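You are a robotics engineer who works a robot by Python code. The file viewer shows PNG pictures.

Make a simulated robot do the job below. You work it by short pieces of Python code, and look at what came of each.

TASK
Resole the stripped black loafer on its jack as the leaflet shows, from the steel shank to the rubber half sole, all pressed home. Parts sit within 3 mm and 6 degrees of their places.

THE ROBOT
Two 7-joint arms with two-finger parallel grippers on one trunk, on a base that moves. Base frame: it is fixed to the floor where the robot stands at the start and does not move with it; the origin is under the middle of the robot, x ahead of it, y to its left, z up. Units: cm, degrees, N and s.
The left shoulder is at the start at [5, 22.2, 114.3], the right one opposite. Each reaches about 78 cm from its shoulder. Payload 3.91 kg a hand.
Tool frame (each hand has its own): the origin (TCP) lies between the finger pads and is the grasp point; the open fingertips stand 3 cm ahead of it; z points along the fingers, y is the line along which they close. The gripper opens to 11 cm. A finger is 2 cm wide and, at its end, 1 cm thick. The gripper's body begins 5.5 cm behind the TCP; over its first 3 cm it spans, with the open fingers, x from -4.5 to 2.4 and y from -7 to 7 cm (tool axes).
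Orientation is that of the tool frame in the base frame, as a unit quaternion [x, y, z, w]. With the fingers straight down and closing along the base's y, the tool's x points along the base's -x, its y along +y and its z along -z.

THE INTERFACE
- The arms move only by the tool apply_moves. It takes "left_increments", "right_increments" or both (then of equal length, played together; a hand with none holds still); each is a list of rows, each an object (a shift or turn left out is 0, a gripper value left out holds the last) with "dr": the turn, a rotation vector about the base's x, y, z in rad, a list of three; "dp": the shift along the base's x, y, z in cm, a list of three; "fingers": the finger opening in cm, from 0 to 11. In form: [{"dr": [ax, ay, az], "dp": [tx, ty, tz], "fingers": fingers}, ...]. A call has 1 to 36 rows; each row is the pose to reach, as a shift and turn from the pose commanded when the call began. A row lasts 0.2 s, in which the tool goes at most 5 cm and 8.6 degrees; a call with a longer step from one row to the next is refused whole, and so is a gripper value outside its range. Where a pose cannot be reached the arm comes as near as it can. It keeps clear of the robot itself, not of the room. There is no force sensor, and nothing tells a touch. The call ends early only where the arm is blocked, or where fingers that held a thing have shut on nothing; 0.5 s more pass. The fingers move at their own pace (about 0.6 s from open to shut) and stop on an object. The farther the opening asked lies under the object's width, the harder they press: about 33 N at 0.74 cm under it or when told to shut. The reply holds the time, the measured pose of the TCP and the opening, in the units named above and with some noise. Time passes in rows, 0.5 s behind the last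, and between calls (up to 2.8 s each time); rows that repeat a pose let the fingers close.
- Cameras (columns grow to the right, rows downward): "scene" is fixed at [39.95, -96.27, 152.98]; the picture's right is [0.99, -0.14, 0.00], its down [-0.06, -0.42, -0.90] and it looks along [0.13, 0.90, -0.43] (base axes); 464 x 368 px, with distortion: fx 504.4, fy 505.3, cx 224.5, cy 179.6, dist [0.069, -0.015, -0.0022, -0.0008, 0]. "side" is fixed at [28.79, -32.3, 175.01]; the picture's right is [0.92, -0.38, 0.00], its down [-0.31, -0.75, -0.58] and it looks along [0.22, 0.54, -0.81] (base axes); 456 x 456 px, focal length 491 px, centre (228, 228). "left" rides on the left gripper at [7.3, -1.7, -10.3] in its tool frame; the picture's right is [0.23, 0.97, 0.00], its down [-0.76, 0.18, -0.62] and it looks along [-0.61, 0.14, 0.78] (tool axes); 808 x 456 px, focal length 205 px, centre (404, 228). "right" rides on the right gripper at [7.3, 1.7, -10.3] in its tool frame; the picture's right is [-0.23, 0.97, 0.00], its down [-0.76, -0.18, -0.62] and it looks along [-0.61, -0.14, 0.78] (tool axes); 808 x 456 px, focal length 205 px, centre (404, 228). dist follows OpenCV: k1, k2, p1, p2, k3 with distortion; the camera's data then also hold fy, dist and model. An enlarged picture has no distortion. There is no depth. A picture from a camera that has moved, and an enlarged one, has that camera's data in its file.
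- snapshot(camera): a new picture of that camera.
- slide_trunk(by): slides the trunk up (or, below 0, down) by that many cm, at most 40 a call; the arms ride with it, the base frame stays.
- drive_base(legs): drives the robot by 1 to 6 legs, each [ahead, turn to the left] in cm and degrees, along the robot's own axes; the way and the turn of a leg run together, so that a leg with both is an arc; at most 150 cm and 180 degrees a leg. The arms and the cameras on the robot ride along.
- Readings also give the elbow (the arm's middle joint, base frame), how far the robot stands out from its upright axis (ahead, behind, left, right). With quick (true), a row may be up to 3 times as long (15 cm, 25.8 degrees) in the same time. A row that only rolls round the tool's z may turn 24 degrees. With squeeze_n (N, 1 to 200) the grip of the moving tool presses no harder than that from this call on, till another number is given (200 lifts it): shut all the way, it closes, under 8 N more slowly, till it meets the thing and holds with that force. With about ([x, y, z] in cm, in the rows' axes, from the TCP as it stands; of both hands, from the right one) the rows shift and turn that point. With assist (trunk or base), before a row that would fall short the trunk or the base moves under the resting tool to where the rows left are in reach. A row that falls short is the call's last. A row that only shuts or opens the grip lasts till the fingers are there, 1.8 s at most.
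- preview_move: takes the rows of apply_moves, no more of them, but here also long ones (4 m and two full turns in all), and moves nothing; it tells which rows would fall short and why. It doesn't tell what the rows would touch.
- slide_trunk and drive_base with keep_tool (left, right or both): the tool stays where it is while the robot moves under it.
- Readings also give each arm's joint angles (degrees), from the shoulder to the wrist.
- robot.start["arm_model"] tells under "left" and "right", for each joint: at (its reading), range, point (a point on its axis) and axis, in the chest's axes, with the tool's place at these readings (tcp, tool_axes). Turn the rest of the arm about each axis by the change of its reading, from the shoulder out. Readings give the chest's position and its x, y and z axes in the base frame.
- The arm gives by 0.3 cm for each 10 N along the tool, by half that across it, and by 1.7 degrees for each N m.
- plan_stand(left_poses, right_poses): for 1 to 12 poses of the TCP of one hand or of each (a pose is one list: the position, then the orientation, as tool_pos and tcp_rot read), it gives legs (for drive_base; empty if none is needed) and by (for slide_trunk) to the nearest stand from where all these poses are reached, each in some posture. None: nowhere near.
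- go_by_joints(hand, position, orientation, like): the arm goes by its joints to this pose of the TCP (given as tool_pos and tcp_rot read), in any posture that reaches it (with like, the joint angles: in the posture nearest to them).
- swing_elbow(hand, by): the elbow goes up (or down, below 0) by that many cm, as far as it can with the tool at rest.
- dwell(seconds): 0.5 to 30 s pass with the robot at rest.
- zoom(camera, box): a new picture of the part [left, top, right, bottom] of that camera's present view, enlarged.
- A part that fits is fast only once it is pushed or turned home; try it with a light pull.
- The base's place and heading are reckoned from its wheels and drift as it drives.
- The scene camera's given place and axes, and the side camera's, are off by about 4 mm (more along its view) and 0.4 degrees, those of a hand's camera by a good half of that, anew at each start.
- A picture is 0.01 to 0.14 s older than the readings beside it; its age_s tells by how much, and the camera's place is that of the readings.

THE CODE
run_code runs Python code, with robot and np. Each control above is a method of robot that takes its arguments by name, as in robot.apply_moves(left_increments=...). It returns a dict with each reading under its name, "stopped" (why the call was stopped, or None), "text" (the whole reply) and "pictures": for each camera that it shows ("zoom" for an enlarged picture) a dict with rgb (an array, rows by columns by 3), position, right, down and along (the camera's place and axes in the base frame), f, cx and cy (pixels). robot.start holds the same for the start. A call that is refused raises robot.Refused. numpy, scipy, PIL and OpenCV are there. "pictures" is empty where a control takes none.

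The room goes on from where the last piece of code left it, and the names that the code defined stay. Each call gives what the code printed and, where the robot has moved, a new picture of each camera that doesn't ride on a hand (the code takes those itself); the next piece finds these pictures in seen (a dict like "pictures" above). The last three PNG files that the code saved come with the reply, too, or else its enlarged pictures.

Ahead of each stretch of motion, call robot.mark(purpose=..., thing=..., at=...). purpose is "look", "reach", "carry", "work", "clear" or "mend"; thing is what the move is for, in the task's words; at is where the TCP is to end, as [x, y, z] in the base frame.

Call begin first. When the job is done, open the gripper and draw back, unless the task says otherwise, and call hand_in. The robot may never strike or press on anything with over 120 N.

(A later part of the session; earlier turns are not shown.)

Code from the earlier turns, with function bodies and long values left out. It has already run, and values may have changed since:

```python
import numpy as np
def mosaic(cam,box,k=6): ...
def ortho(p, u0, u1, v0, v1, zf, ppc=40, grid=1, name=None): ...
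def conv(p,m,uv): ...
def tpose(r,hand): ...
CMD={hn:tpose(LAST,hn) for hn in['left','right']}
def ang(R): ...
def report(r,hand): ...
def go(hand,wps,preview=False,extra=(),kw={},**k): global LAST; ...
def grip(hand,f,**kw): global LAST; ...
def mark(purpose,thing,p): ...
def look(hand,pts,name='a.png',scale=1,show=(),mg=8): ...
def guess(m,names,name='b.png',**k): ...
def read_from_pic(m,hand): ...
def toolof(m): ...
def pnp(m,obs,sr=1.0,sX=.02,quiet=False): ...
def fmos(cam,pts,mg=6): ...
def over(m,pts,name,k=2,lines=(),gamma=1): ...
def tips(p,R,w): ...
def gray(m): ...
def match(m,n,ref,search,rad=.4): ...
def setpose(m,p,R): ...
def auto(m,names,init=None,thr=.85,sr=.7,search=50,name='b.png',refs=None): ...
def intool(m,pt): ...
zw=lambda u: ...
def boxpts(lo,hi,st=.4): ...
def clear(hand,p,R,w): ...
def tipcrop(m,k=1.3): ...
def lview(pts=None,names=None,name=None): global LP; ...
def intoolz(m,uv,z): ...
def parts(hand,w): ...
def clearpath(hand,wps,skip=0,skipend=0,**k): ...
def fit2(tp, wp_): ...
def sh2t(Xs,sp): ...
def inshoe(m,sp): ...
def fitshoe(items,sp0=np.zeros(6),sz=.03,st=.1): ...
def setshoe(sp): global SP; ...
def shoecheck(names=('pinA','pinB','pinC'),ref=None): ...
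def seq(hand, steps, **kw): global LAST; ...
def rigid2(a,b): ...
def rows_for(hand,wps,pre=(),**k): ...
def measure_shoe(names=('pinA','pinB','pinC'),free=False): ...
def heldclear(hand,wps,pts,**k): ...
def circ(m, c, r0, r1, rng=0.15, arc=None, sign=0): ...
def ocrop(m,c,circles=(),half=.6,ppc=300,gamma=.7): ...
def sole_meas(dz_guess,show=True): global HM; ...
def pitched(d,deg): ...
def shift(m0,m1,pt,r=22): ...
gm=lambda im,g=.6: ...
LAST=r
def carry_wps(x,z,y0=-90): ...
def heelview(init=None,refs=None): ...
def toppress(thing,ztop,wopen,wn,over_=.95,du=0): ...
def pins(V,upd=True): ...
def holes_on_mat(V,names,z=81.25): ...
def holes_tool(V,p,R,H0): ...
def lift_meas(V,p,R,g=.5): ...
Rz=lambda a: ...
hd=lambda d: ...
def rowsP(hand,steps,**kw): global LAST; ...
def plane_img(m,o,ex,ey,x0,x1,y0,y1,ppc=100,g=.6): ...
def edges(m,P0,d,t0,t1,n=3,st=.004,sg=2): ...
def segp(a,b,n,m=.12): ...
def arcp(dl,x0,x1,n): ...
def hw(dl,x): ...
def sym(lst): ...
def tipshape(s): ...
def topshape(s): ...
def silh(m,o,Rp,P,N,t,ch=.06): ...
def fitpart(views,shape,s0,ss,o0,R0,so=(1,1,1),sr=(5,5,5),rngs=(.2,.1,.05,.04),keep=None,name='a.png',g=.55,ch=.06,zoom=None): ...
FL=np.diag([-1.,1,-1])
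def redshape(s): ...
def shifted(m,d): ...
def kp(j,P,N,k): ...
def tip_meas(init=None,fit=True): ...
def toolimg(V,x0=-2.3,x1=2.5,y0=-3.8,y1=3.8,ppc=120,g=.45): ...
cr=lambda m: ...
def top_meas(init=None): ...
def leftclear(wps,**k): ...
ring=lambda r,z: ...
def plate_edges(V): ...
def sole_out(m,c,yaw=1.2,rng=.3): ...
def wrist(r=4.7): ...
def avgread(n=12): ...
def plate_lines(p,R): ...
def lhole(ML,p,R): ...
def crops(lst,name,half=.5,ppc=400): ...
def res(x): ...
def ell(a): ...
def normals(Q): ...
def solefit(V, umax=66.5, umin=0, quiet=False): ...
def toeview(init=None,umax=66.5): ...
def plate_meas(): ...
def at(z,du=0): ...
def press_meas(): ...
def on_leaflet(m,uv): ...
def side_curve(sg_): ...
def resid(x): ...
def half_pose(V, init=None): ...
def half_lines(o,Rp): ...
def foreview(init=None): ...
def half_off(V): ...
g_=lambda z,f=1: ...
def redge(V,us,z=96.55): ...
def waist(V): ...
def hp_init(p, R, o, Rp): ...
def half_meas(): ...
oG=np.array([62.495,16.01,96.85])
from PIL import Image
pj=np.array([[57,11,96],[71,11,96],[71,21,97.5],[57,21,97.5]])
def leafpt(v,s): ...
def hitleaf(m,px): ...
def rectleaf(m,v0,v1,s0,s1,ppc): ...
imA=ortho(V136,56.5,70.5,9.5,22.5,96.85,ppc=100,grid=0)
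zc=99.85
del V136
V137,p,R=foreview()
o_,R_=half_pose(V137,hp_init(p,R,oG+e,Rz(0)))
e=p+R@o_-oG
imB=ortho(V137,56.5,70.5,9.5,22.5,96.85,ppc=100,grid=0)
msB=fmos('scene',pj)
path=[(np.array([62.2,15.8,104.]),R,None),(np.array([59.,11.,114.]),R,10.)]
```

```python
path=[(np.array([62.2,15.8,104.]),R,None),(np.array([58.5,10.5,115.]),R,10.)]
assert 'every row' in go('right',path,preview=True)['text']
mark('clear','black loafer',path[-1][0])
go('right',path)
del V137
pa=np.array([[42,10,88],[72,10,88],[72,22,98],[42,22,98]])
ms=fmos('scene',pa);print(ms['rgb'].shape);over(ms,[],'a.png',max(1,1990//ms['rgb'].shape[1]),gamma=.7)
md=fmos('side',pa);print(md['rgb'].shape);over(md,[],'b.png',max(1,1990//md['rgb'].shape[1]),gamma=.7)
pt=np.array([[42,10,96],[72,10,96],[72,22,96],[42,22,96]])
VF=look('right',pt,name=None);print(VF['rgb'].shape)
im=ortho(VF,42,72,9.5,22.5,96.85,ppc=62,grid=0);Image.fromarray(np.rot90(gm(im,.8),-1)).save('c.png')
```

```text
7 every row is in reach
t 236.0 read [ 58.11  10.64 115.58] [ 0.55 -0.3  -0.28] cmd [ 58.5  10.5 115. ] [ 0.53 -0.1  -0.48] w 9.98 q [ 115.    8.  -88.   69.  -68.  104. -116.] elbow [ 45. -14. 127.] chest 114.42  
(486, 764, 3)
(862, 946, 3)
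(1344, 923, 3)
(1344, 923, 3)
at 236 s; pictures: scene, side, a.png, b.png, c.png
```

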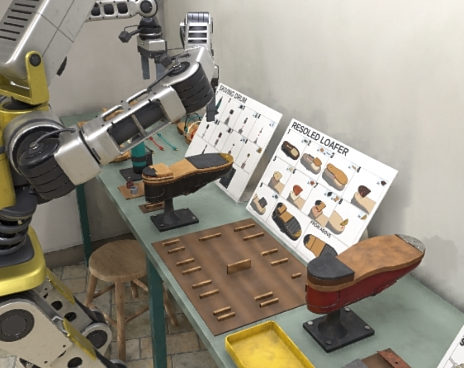

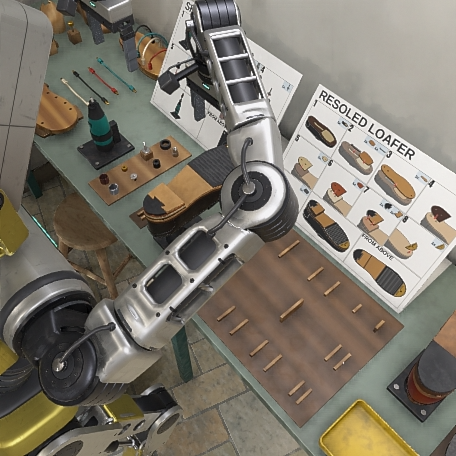

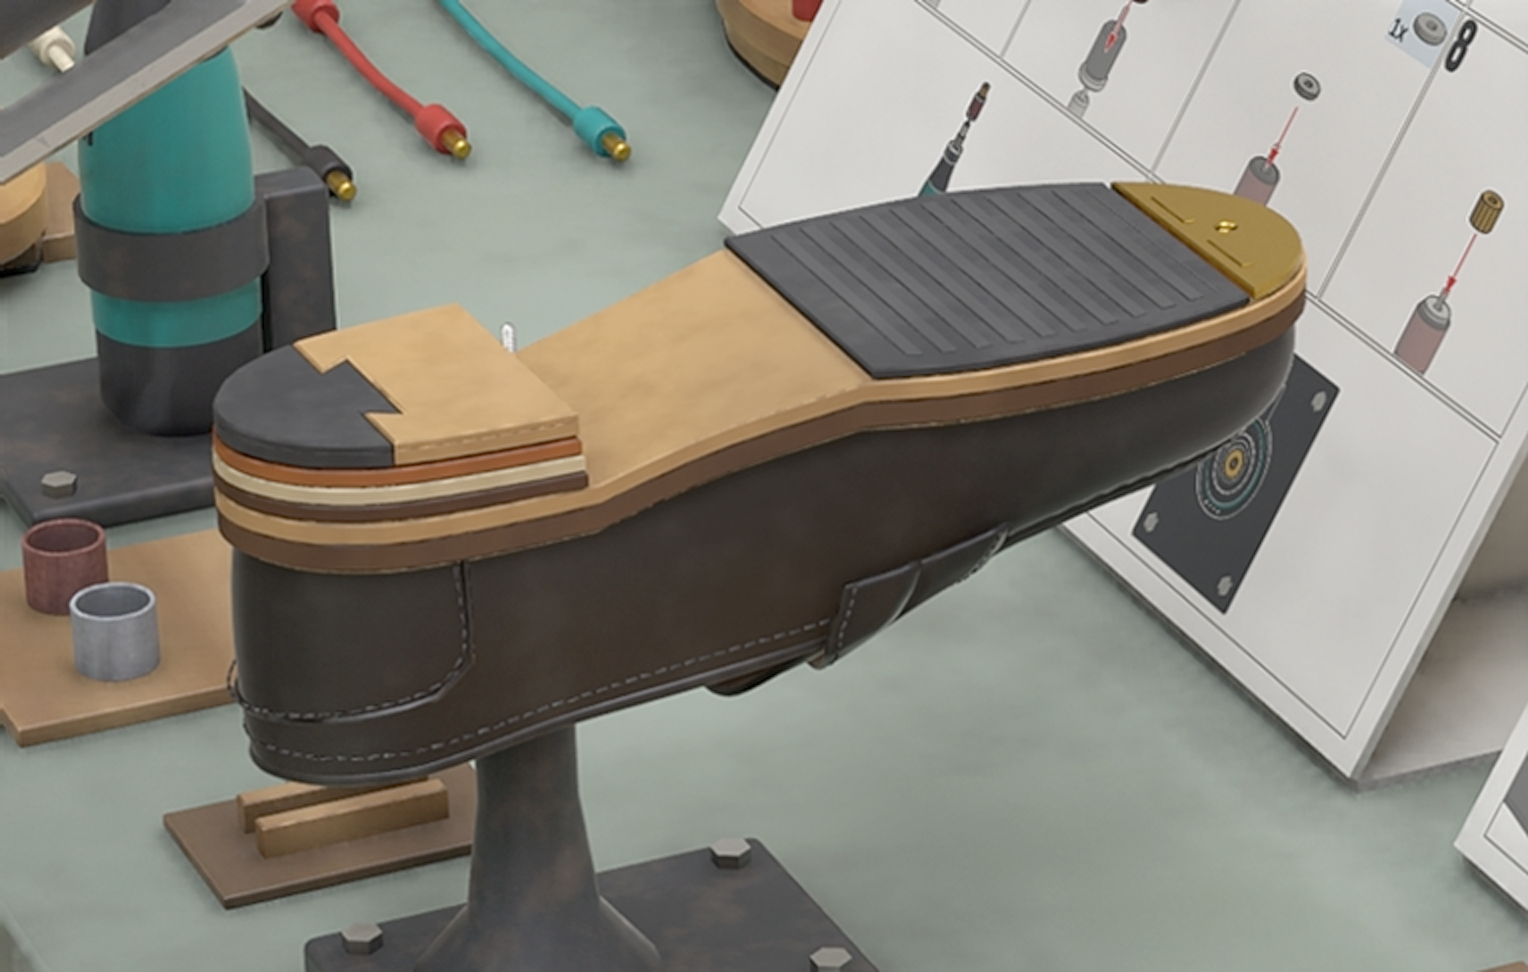

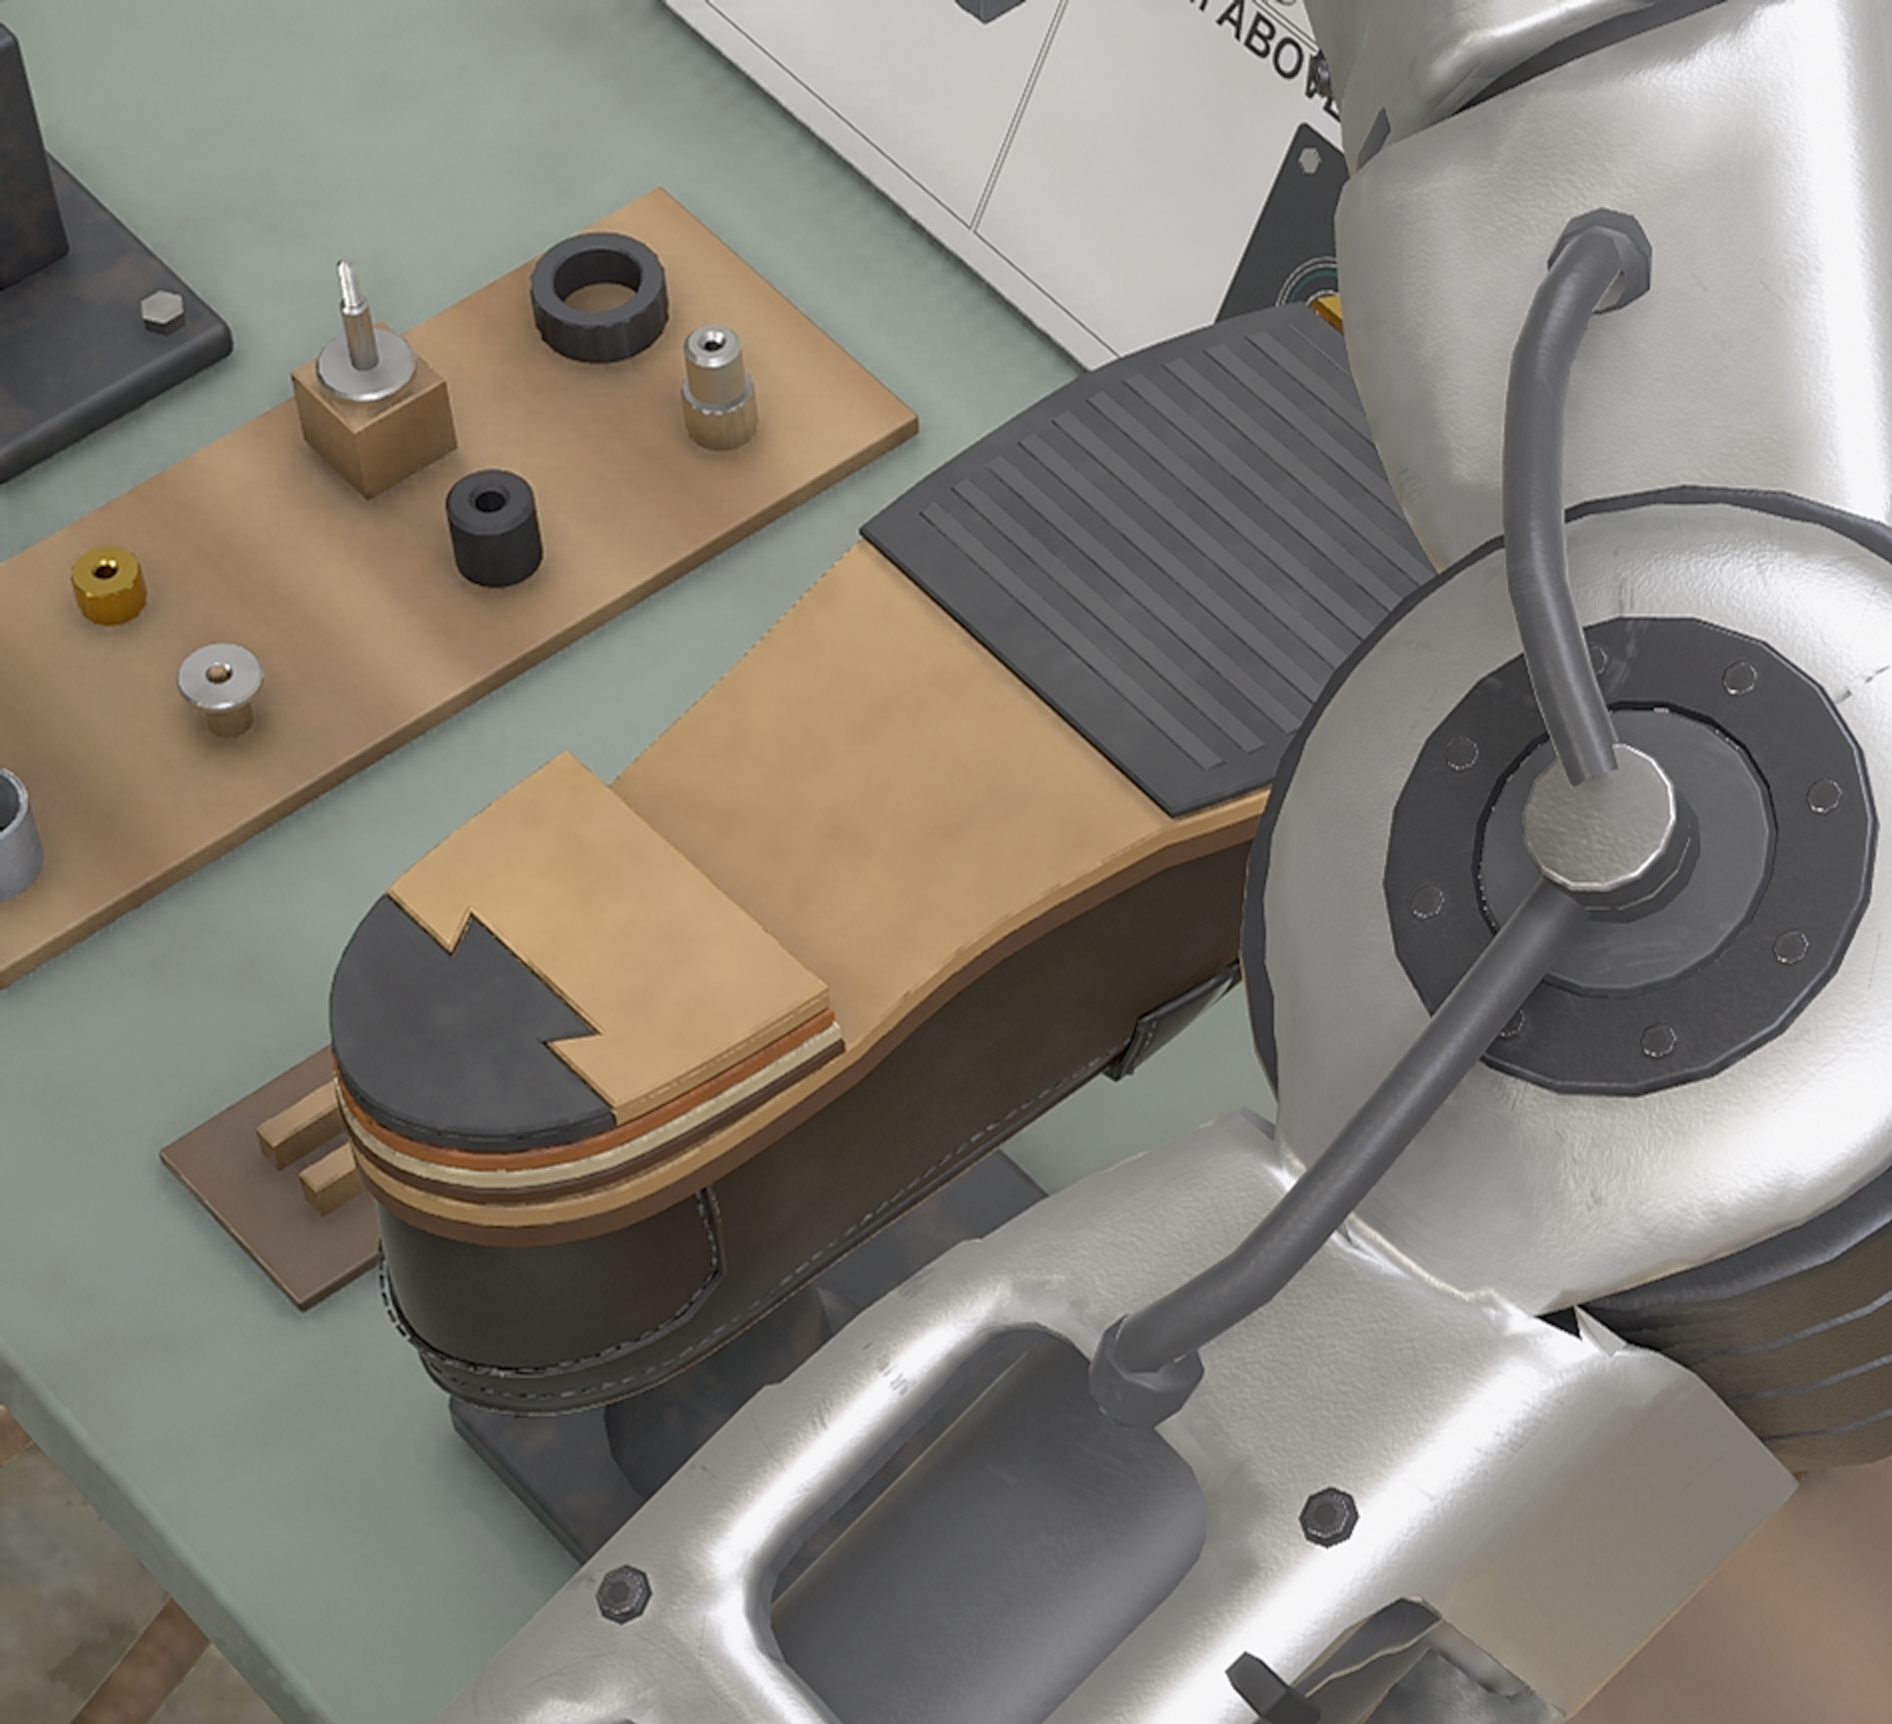

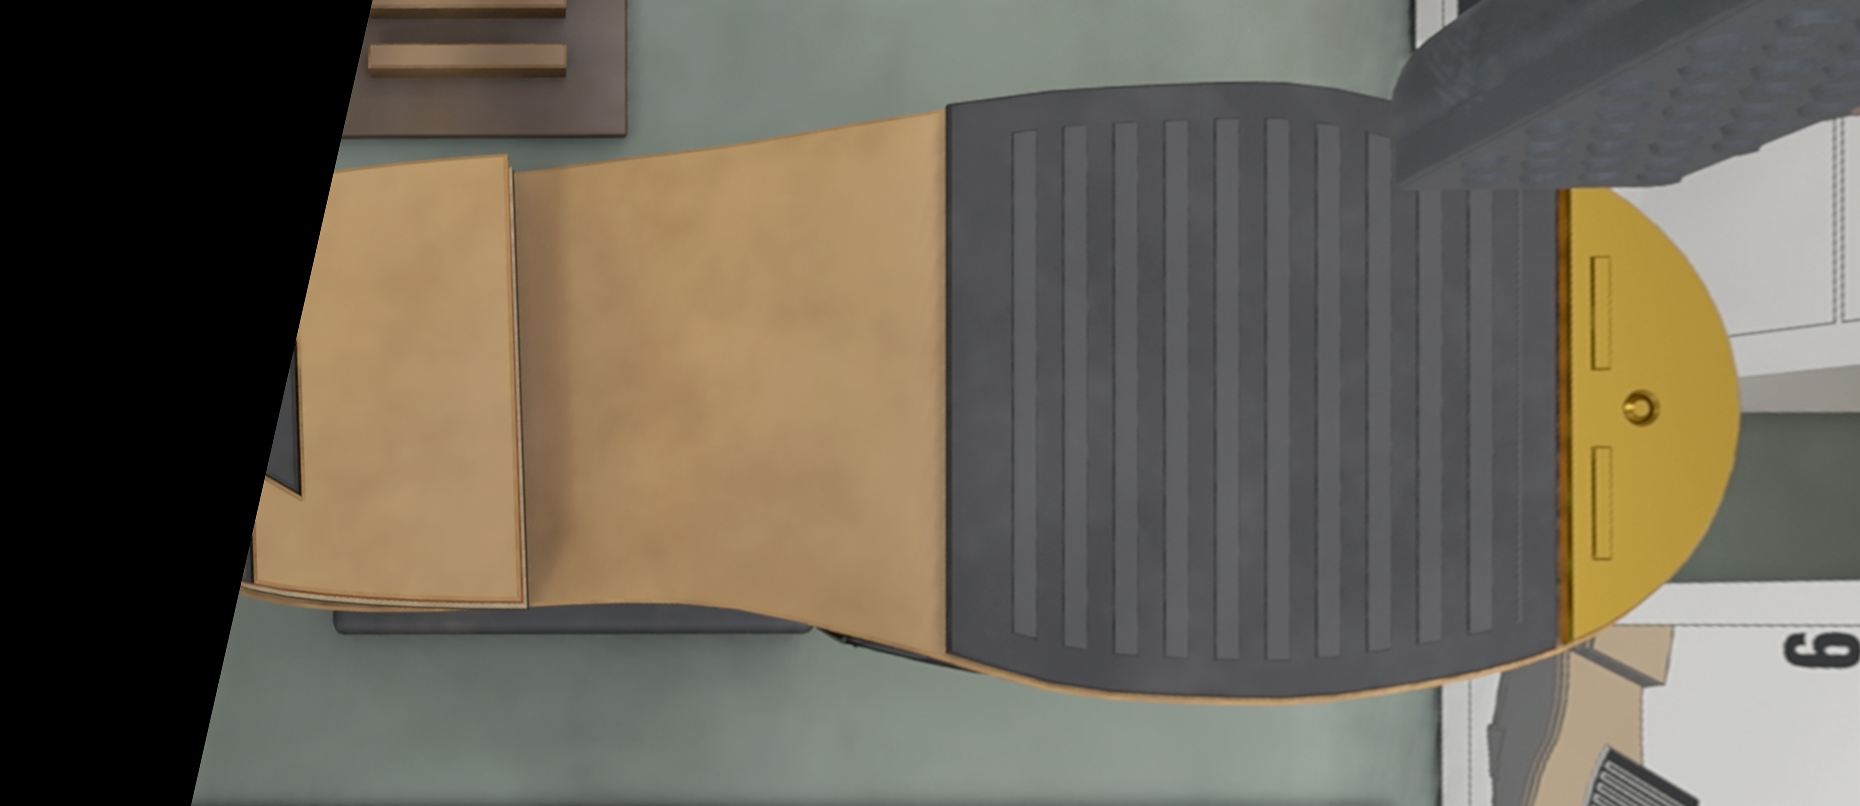

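```python
for cam,nm in(('scene','a.png'),('side','b.png')):
    a=robot.start['pictures'][cam]['rgb'];b=robot.snapshot(camera=cam)['pictures'][cam]['rgb']
    im=np.hstack([a,b]);Image.fromarray(im).resize((im.shape[1]*2,im.shape[0]*2),Image.LANCZOS).save(nm)
mm=mosaic('side',[275,80,456,315],k=5);Image.fromarray(mm['rgb']).save('c.png')
print(LAST['text'][:1200])
```

```text
clock: 236.0
left_tool_pos: [40.22, 55.4, 117.09]
left_tcp_rot: [-0.168, 0.986, 0.0, 0.0]
left_width: 11.02
left_joint angles: [-32.9, 135.6, 47.5, 87.7, 126.8, -95.1, 30.0]
left_elbow: [11.91, 59.47, 132.09]
right_tool_pos: [51.81, 28.38, 115.58]
right_tcp_rot: [-0.164, 0.986, -0.002, 0.003]
right_width: 9.98
right_joint angles: [115.3, 8.2, -88.2, 69.3, -68.5, 103.8, -115.6]
right_elbow: [46.64, 0.79, 127.19]
right joints allow a turn about the tool's z of: [310.0, -60.0]
trunk travel left (down, up): [-38.6, 9.7]
robot x, y, heading: [9.08, 13.2, 19.3]
stands out: [50.3, 29.3, 49.4, 30.6]
chest position: [8.53, 13.68, 114.42]
chest axes: [[0.9437, 0.3309, 0.0], [-0.3309, 0.9437, 0.0], [0.0, 0.0, 1.0]]
at 236 s; pictures: a.png, b.png, c.png
```

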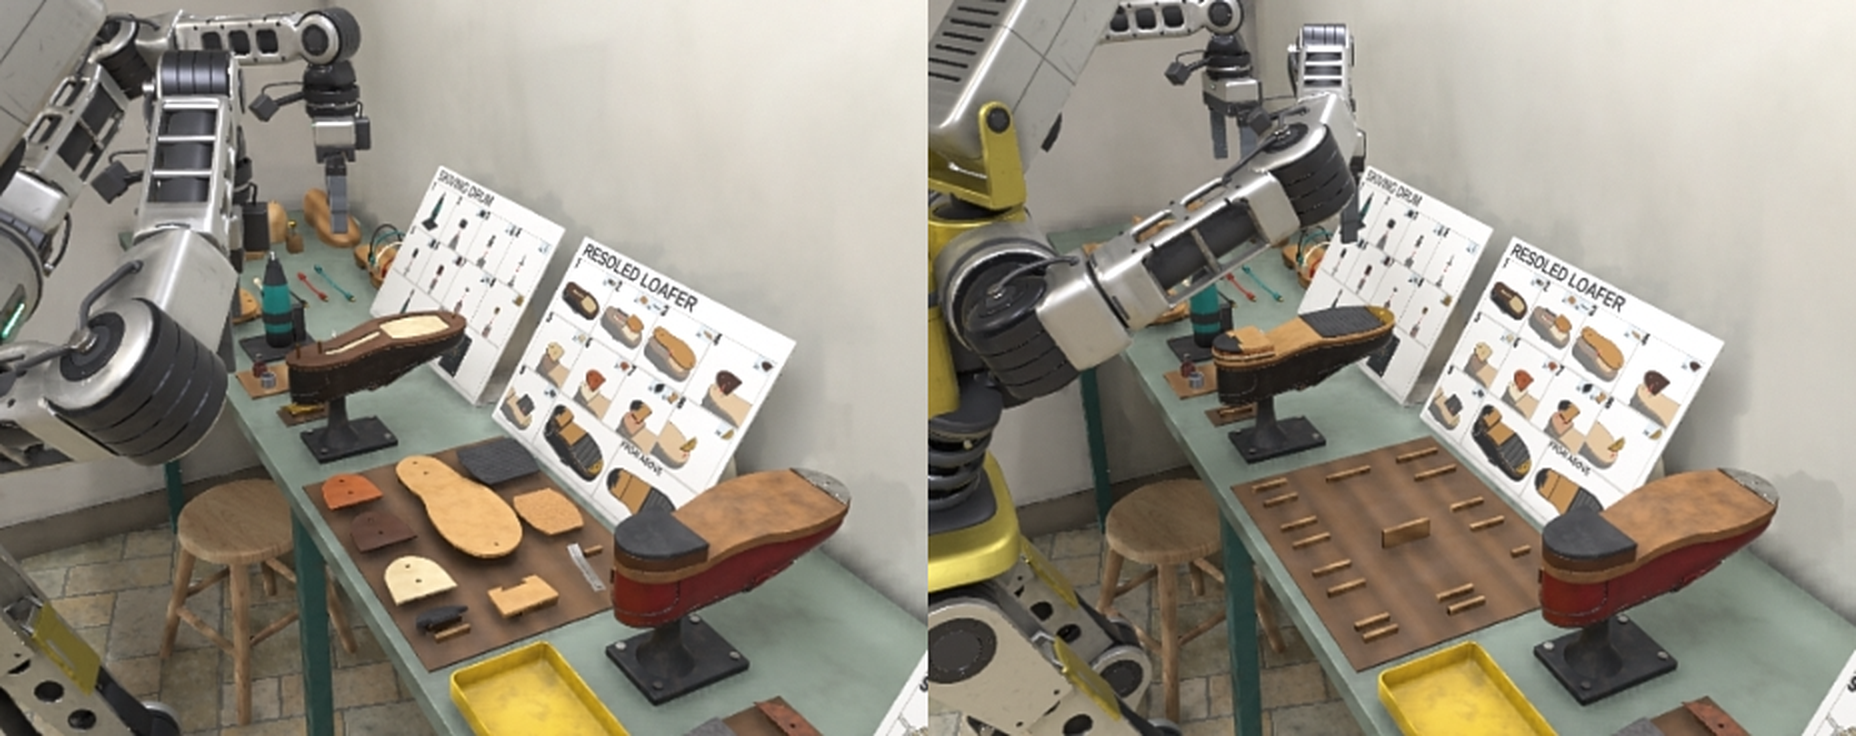

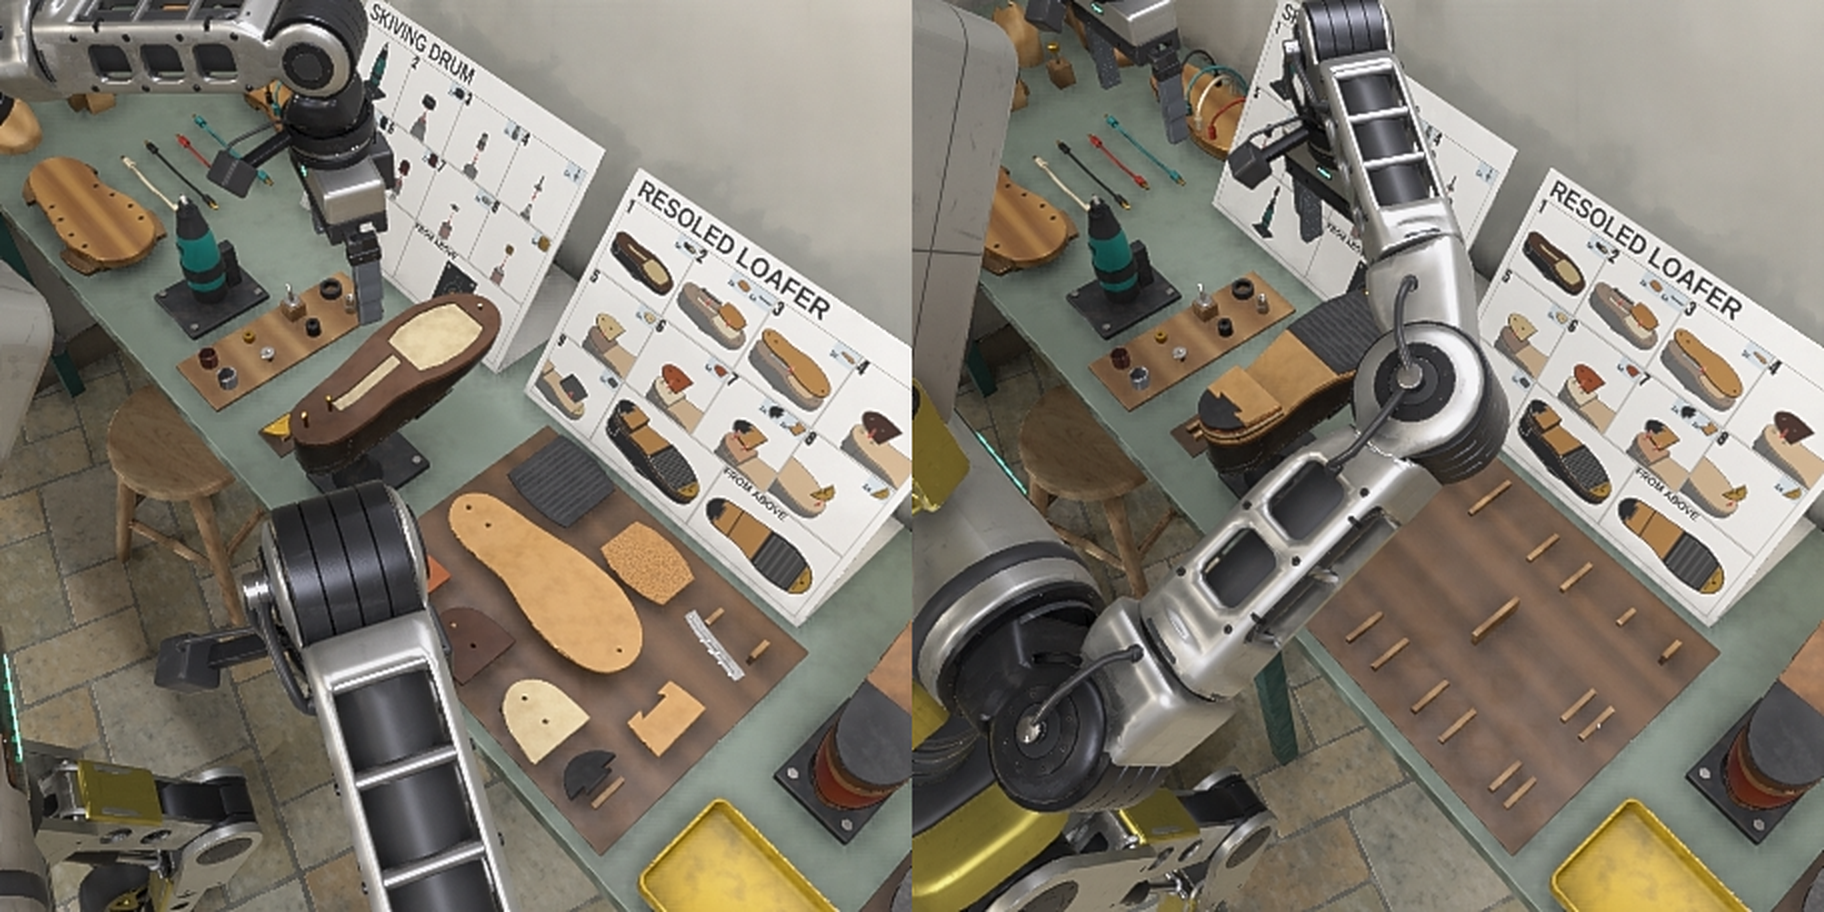

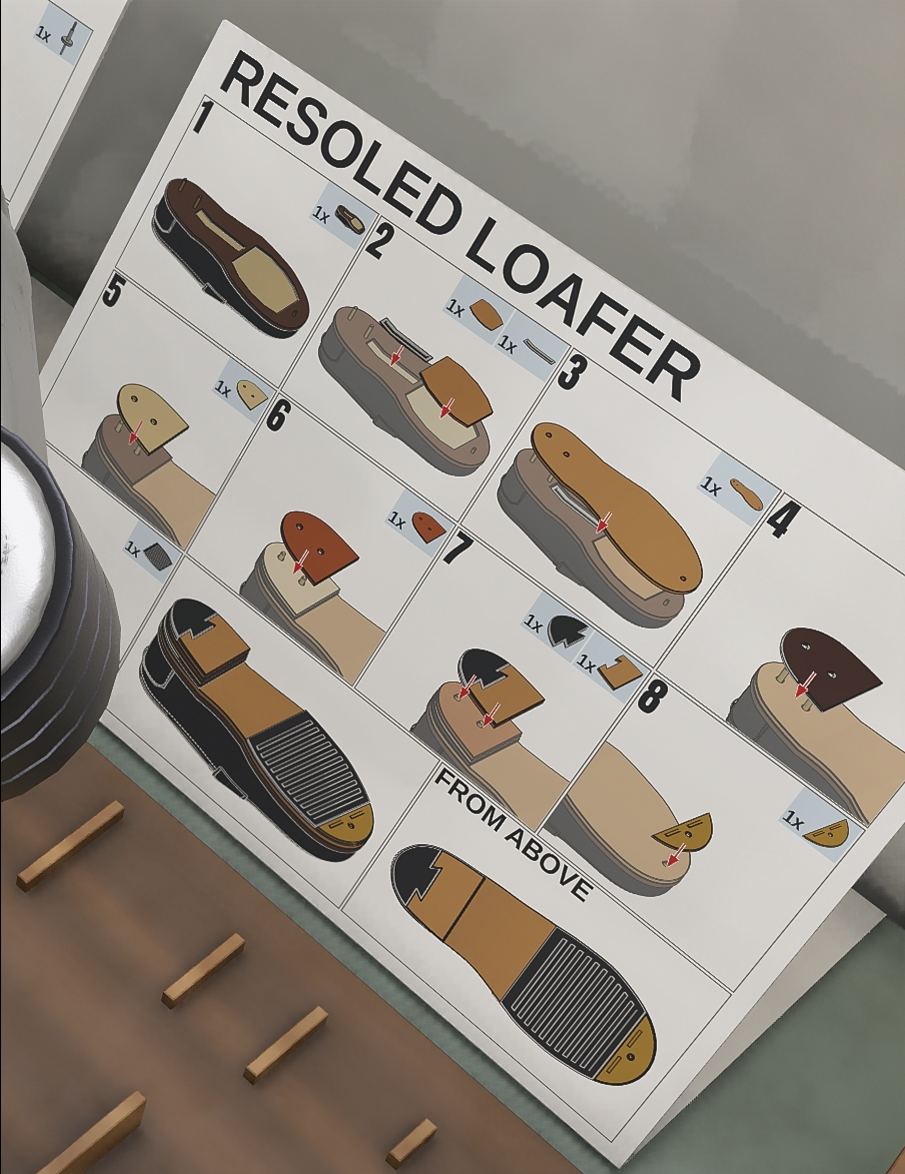

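Request:
hand_in()

```text
Handed in.
```

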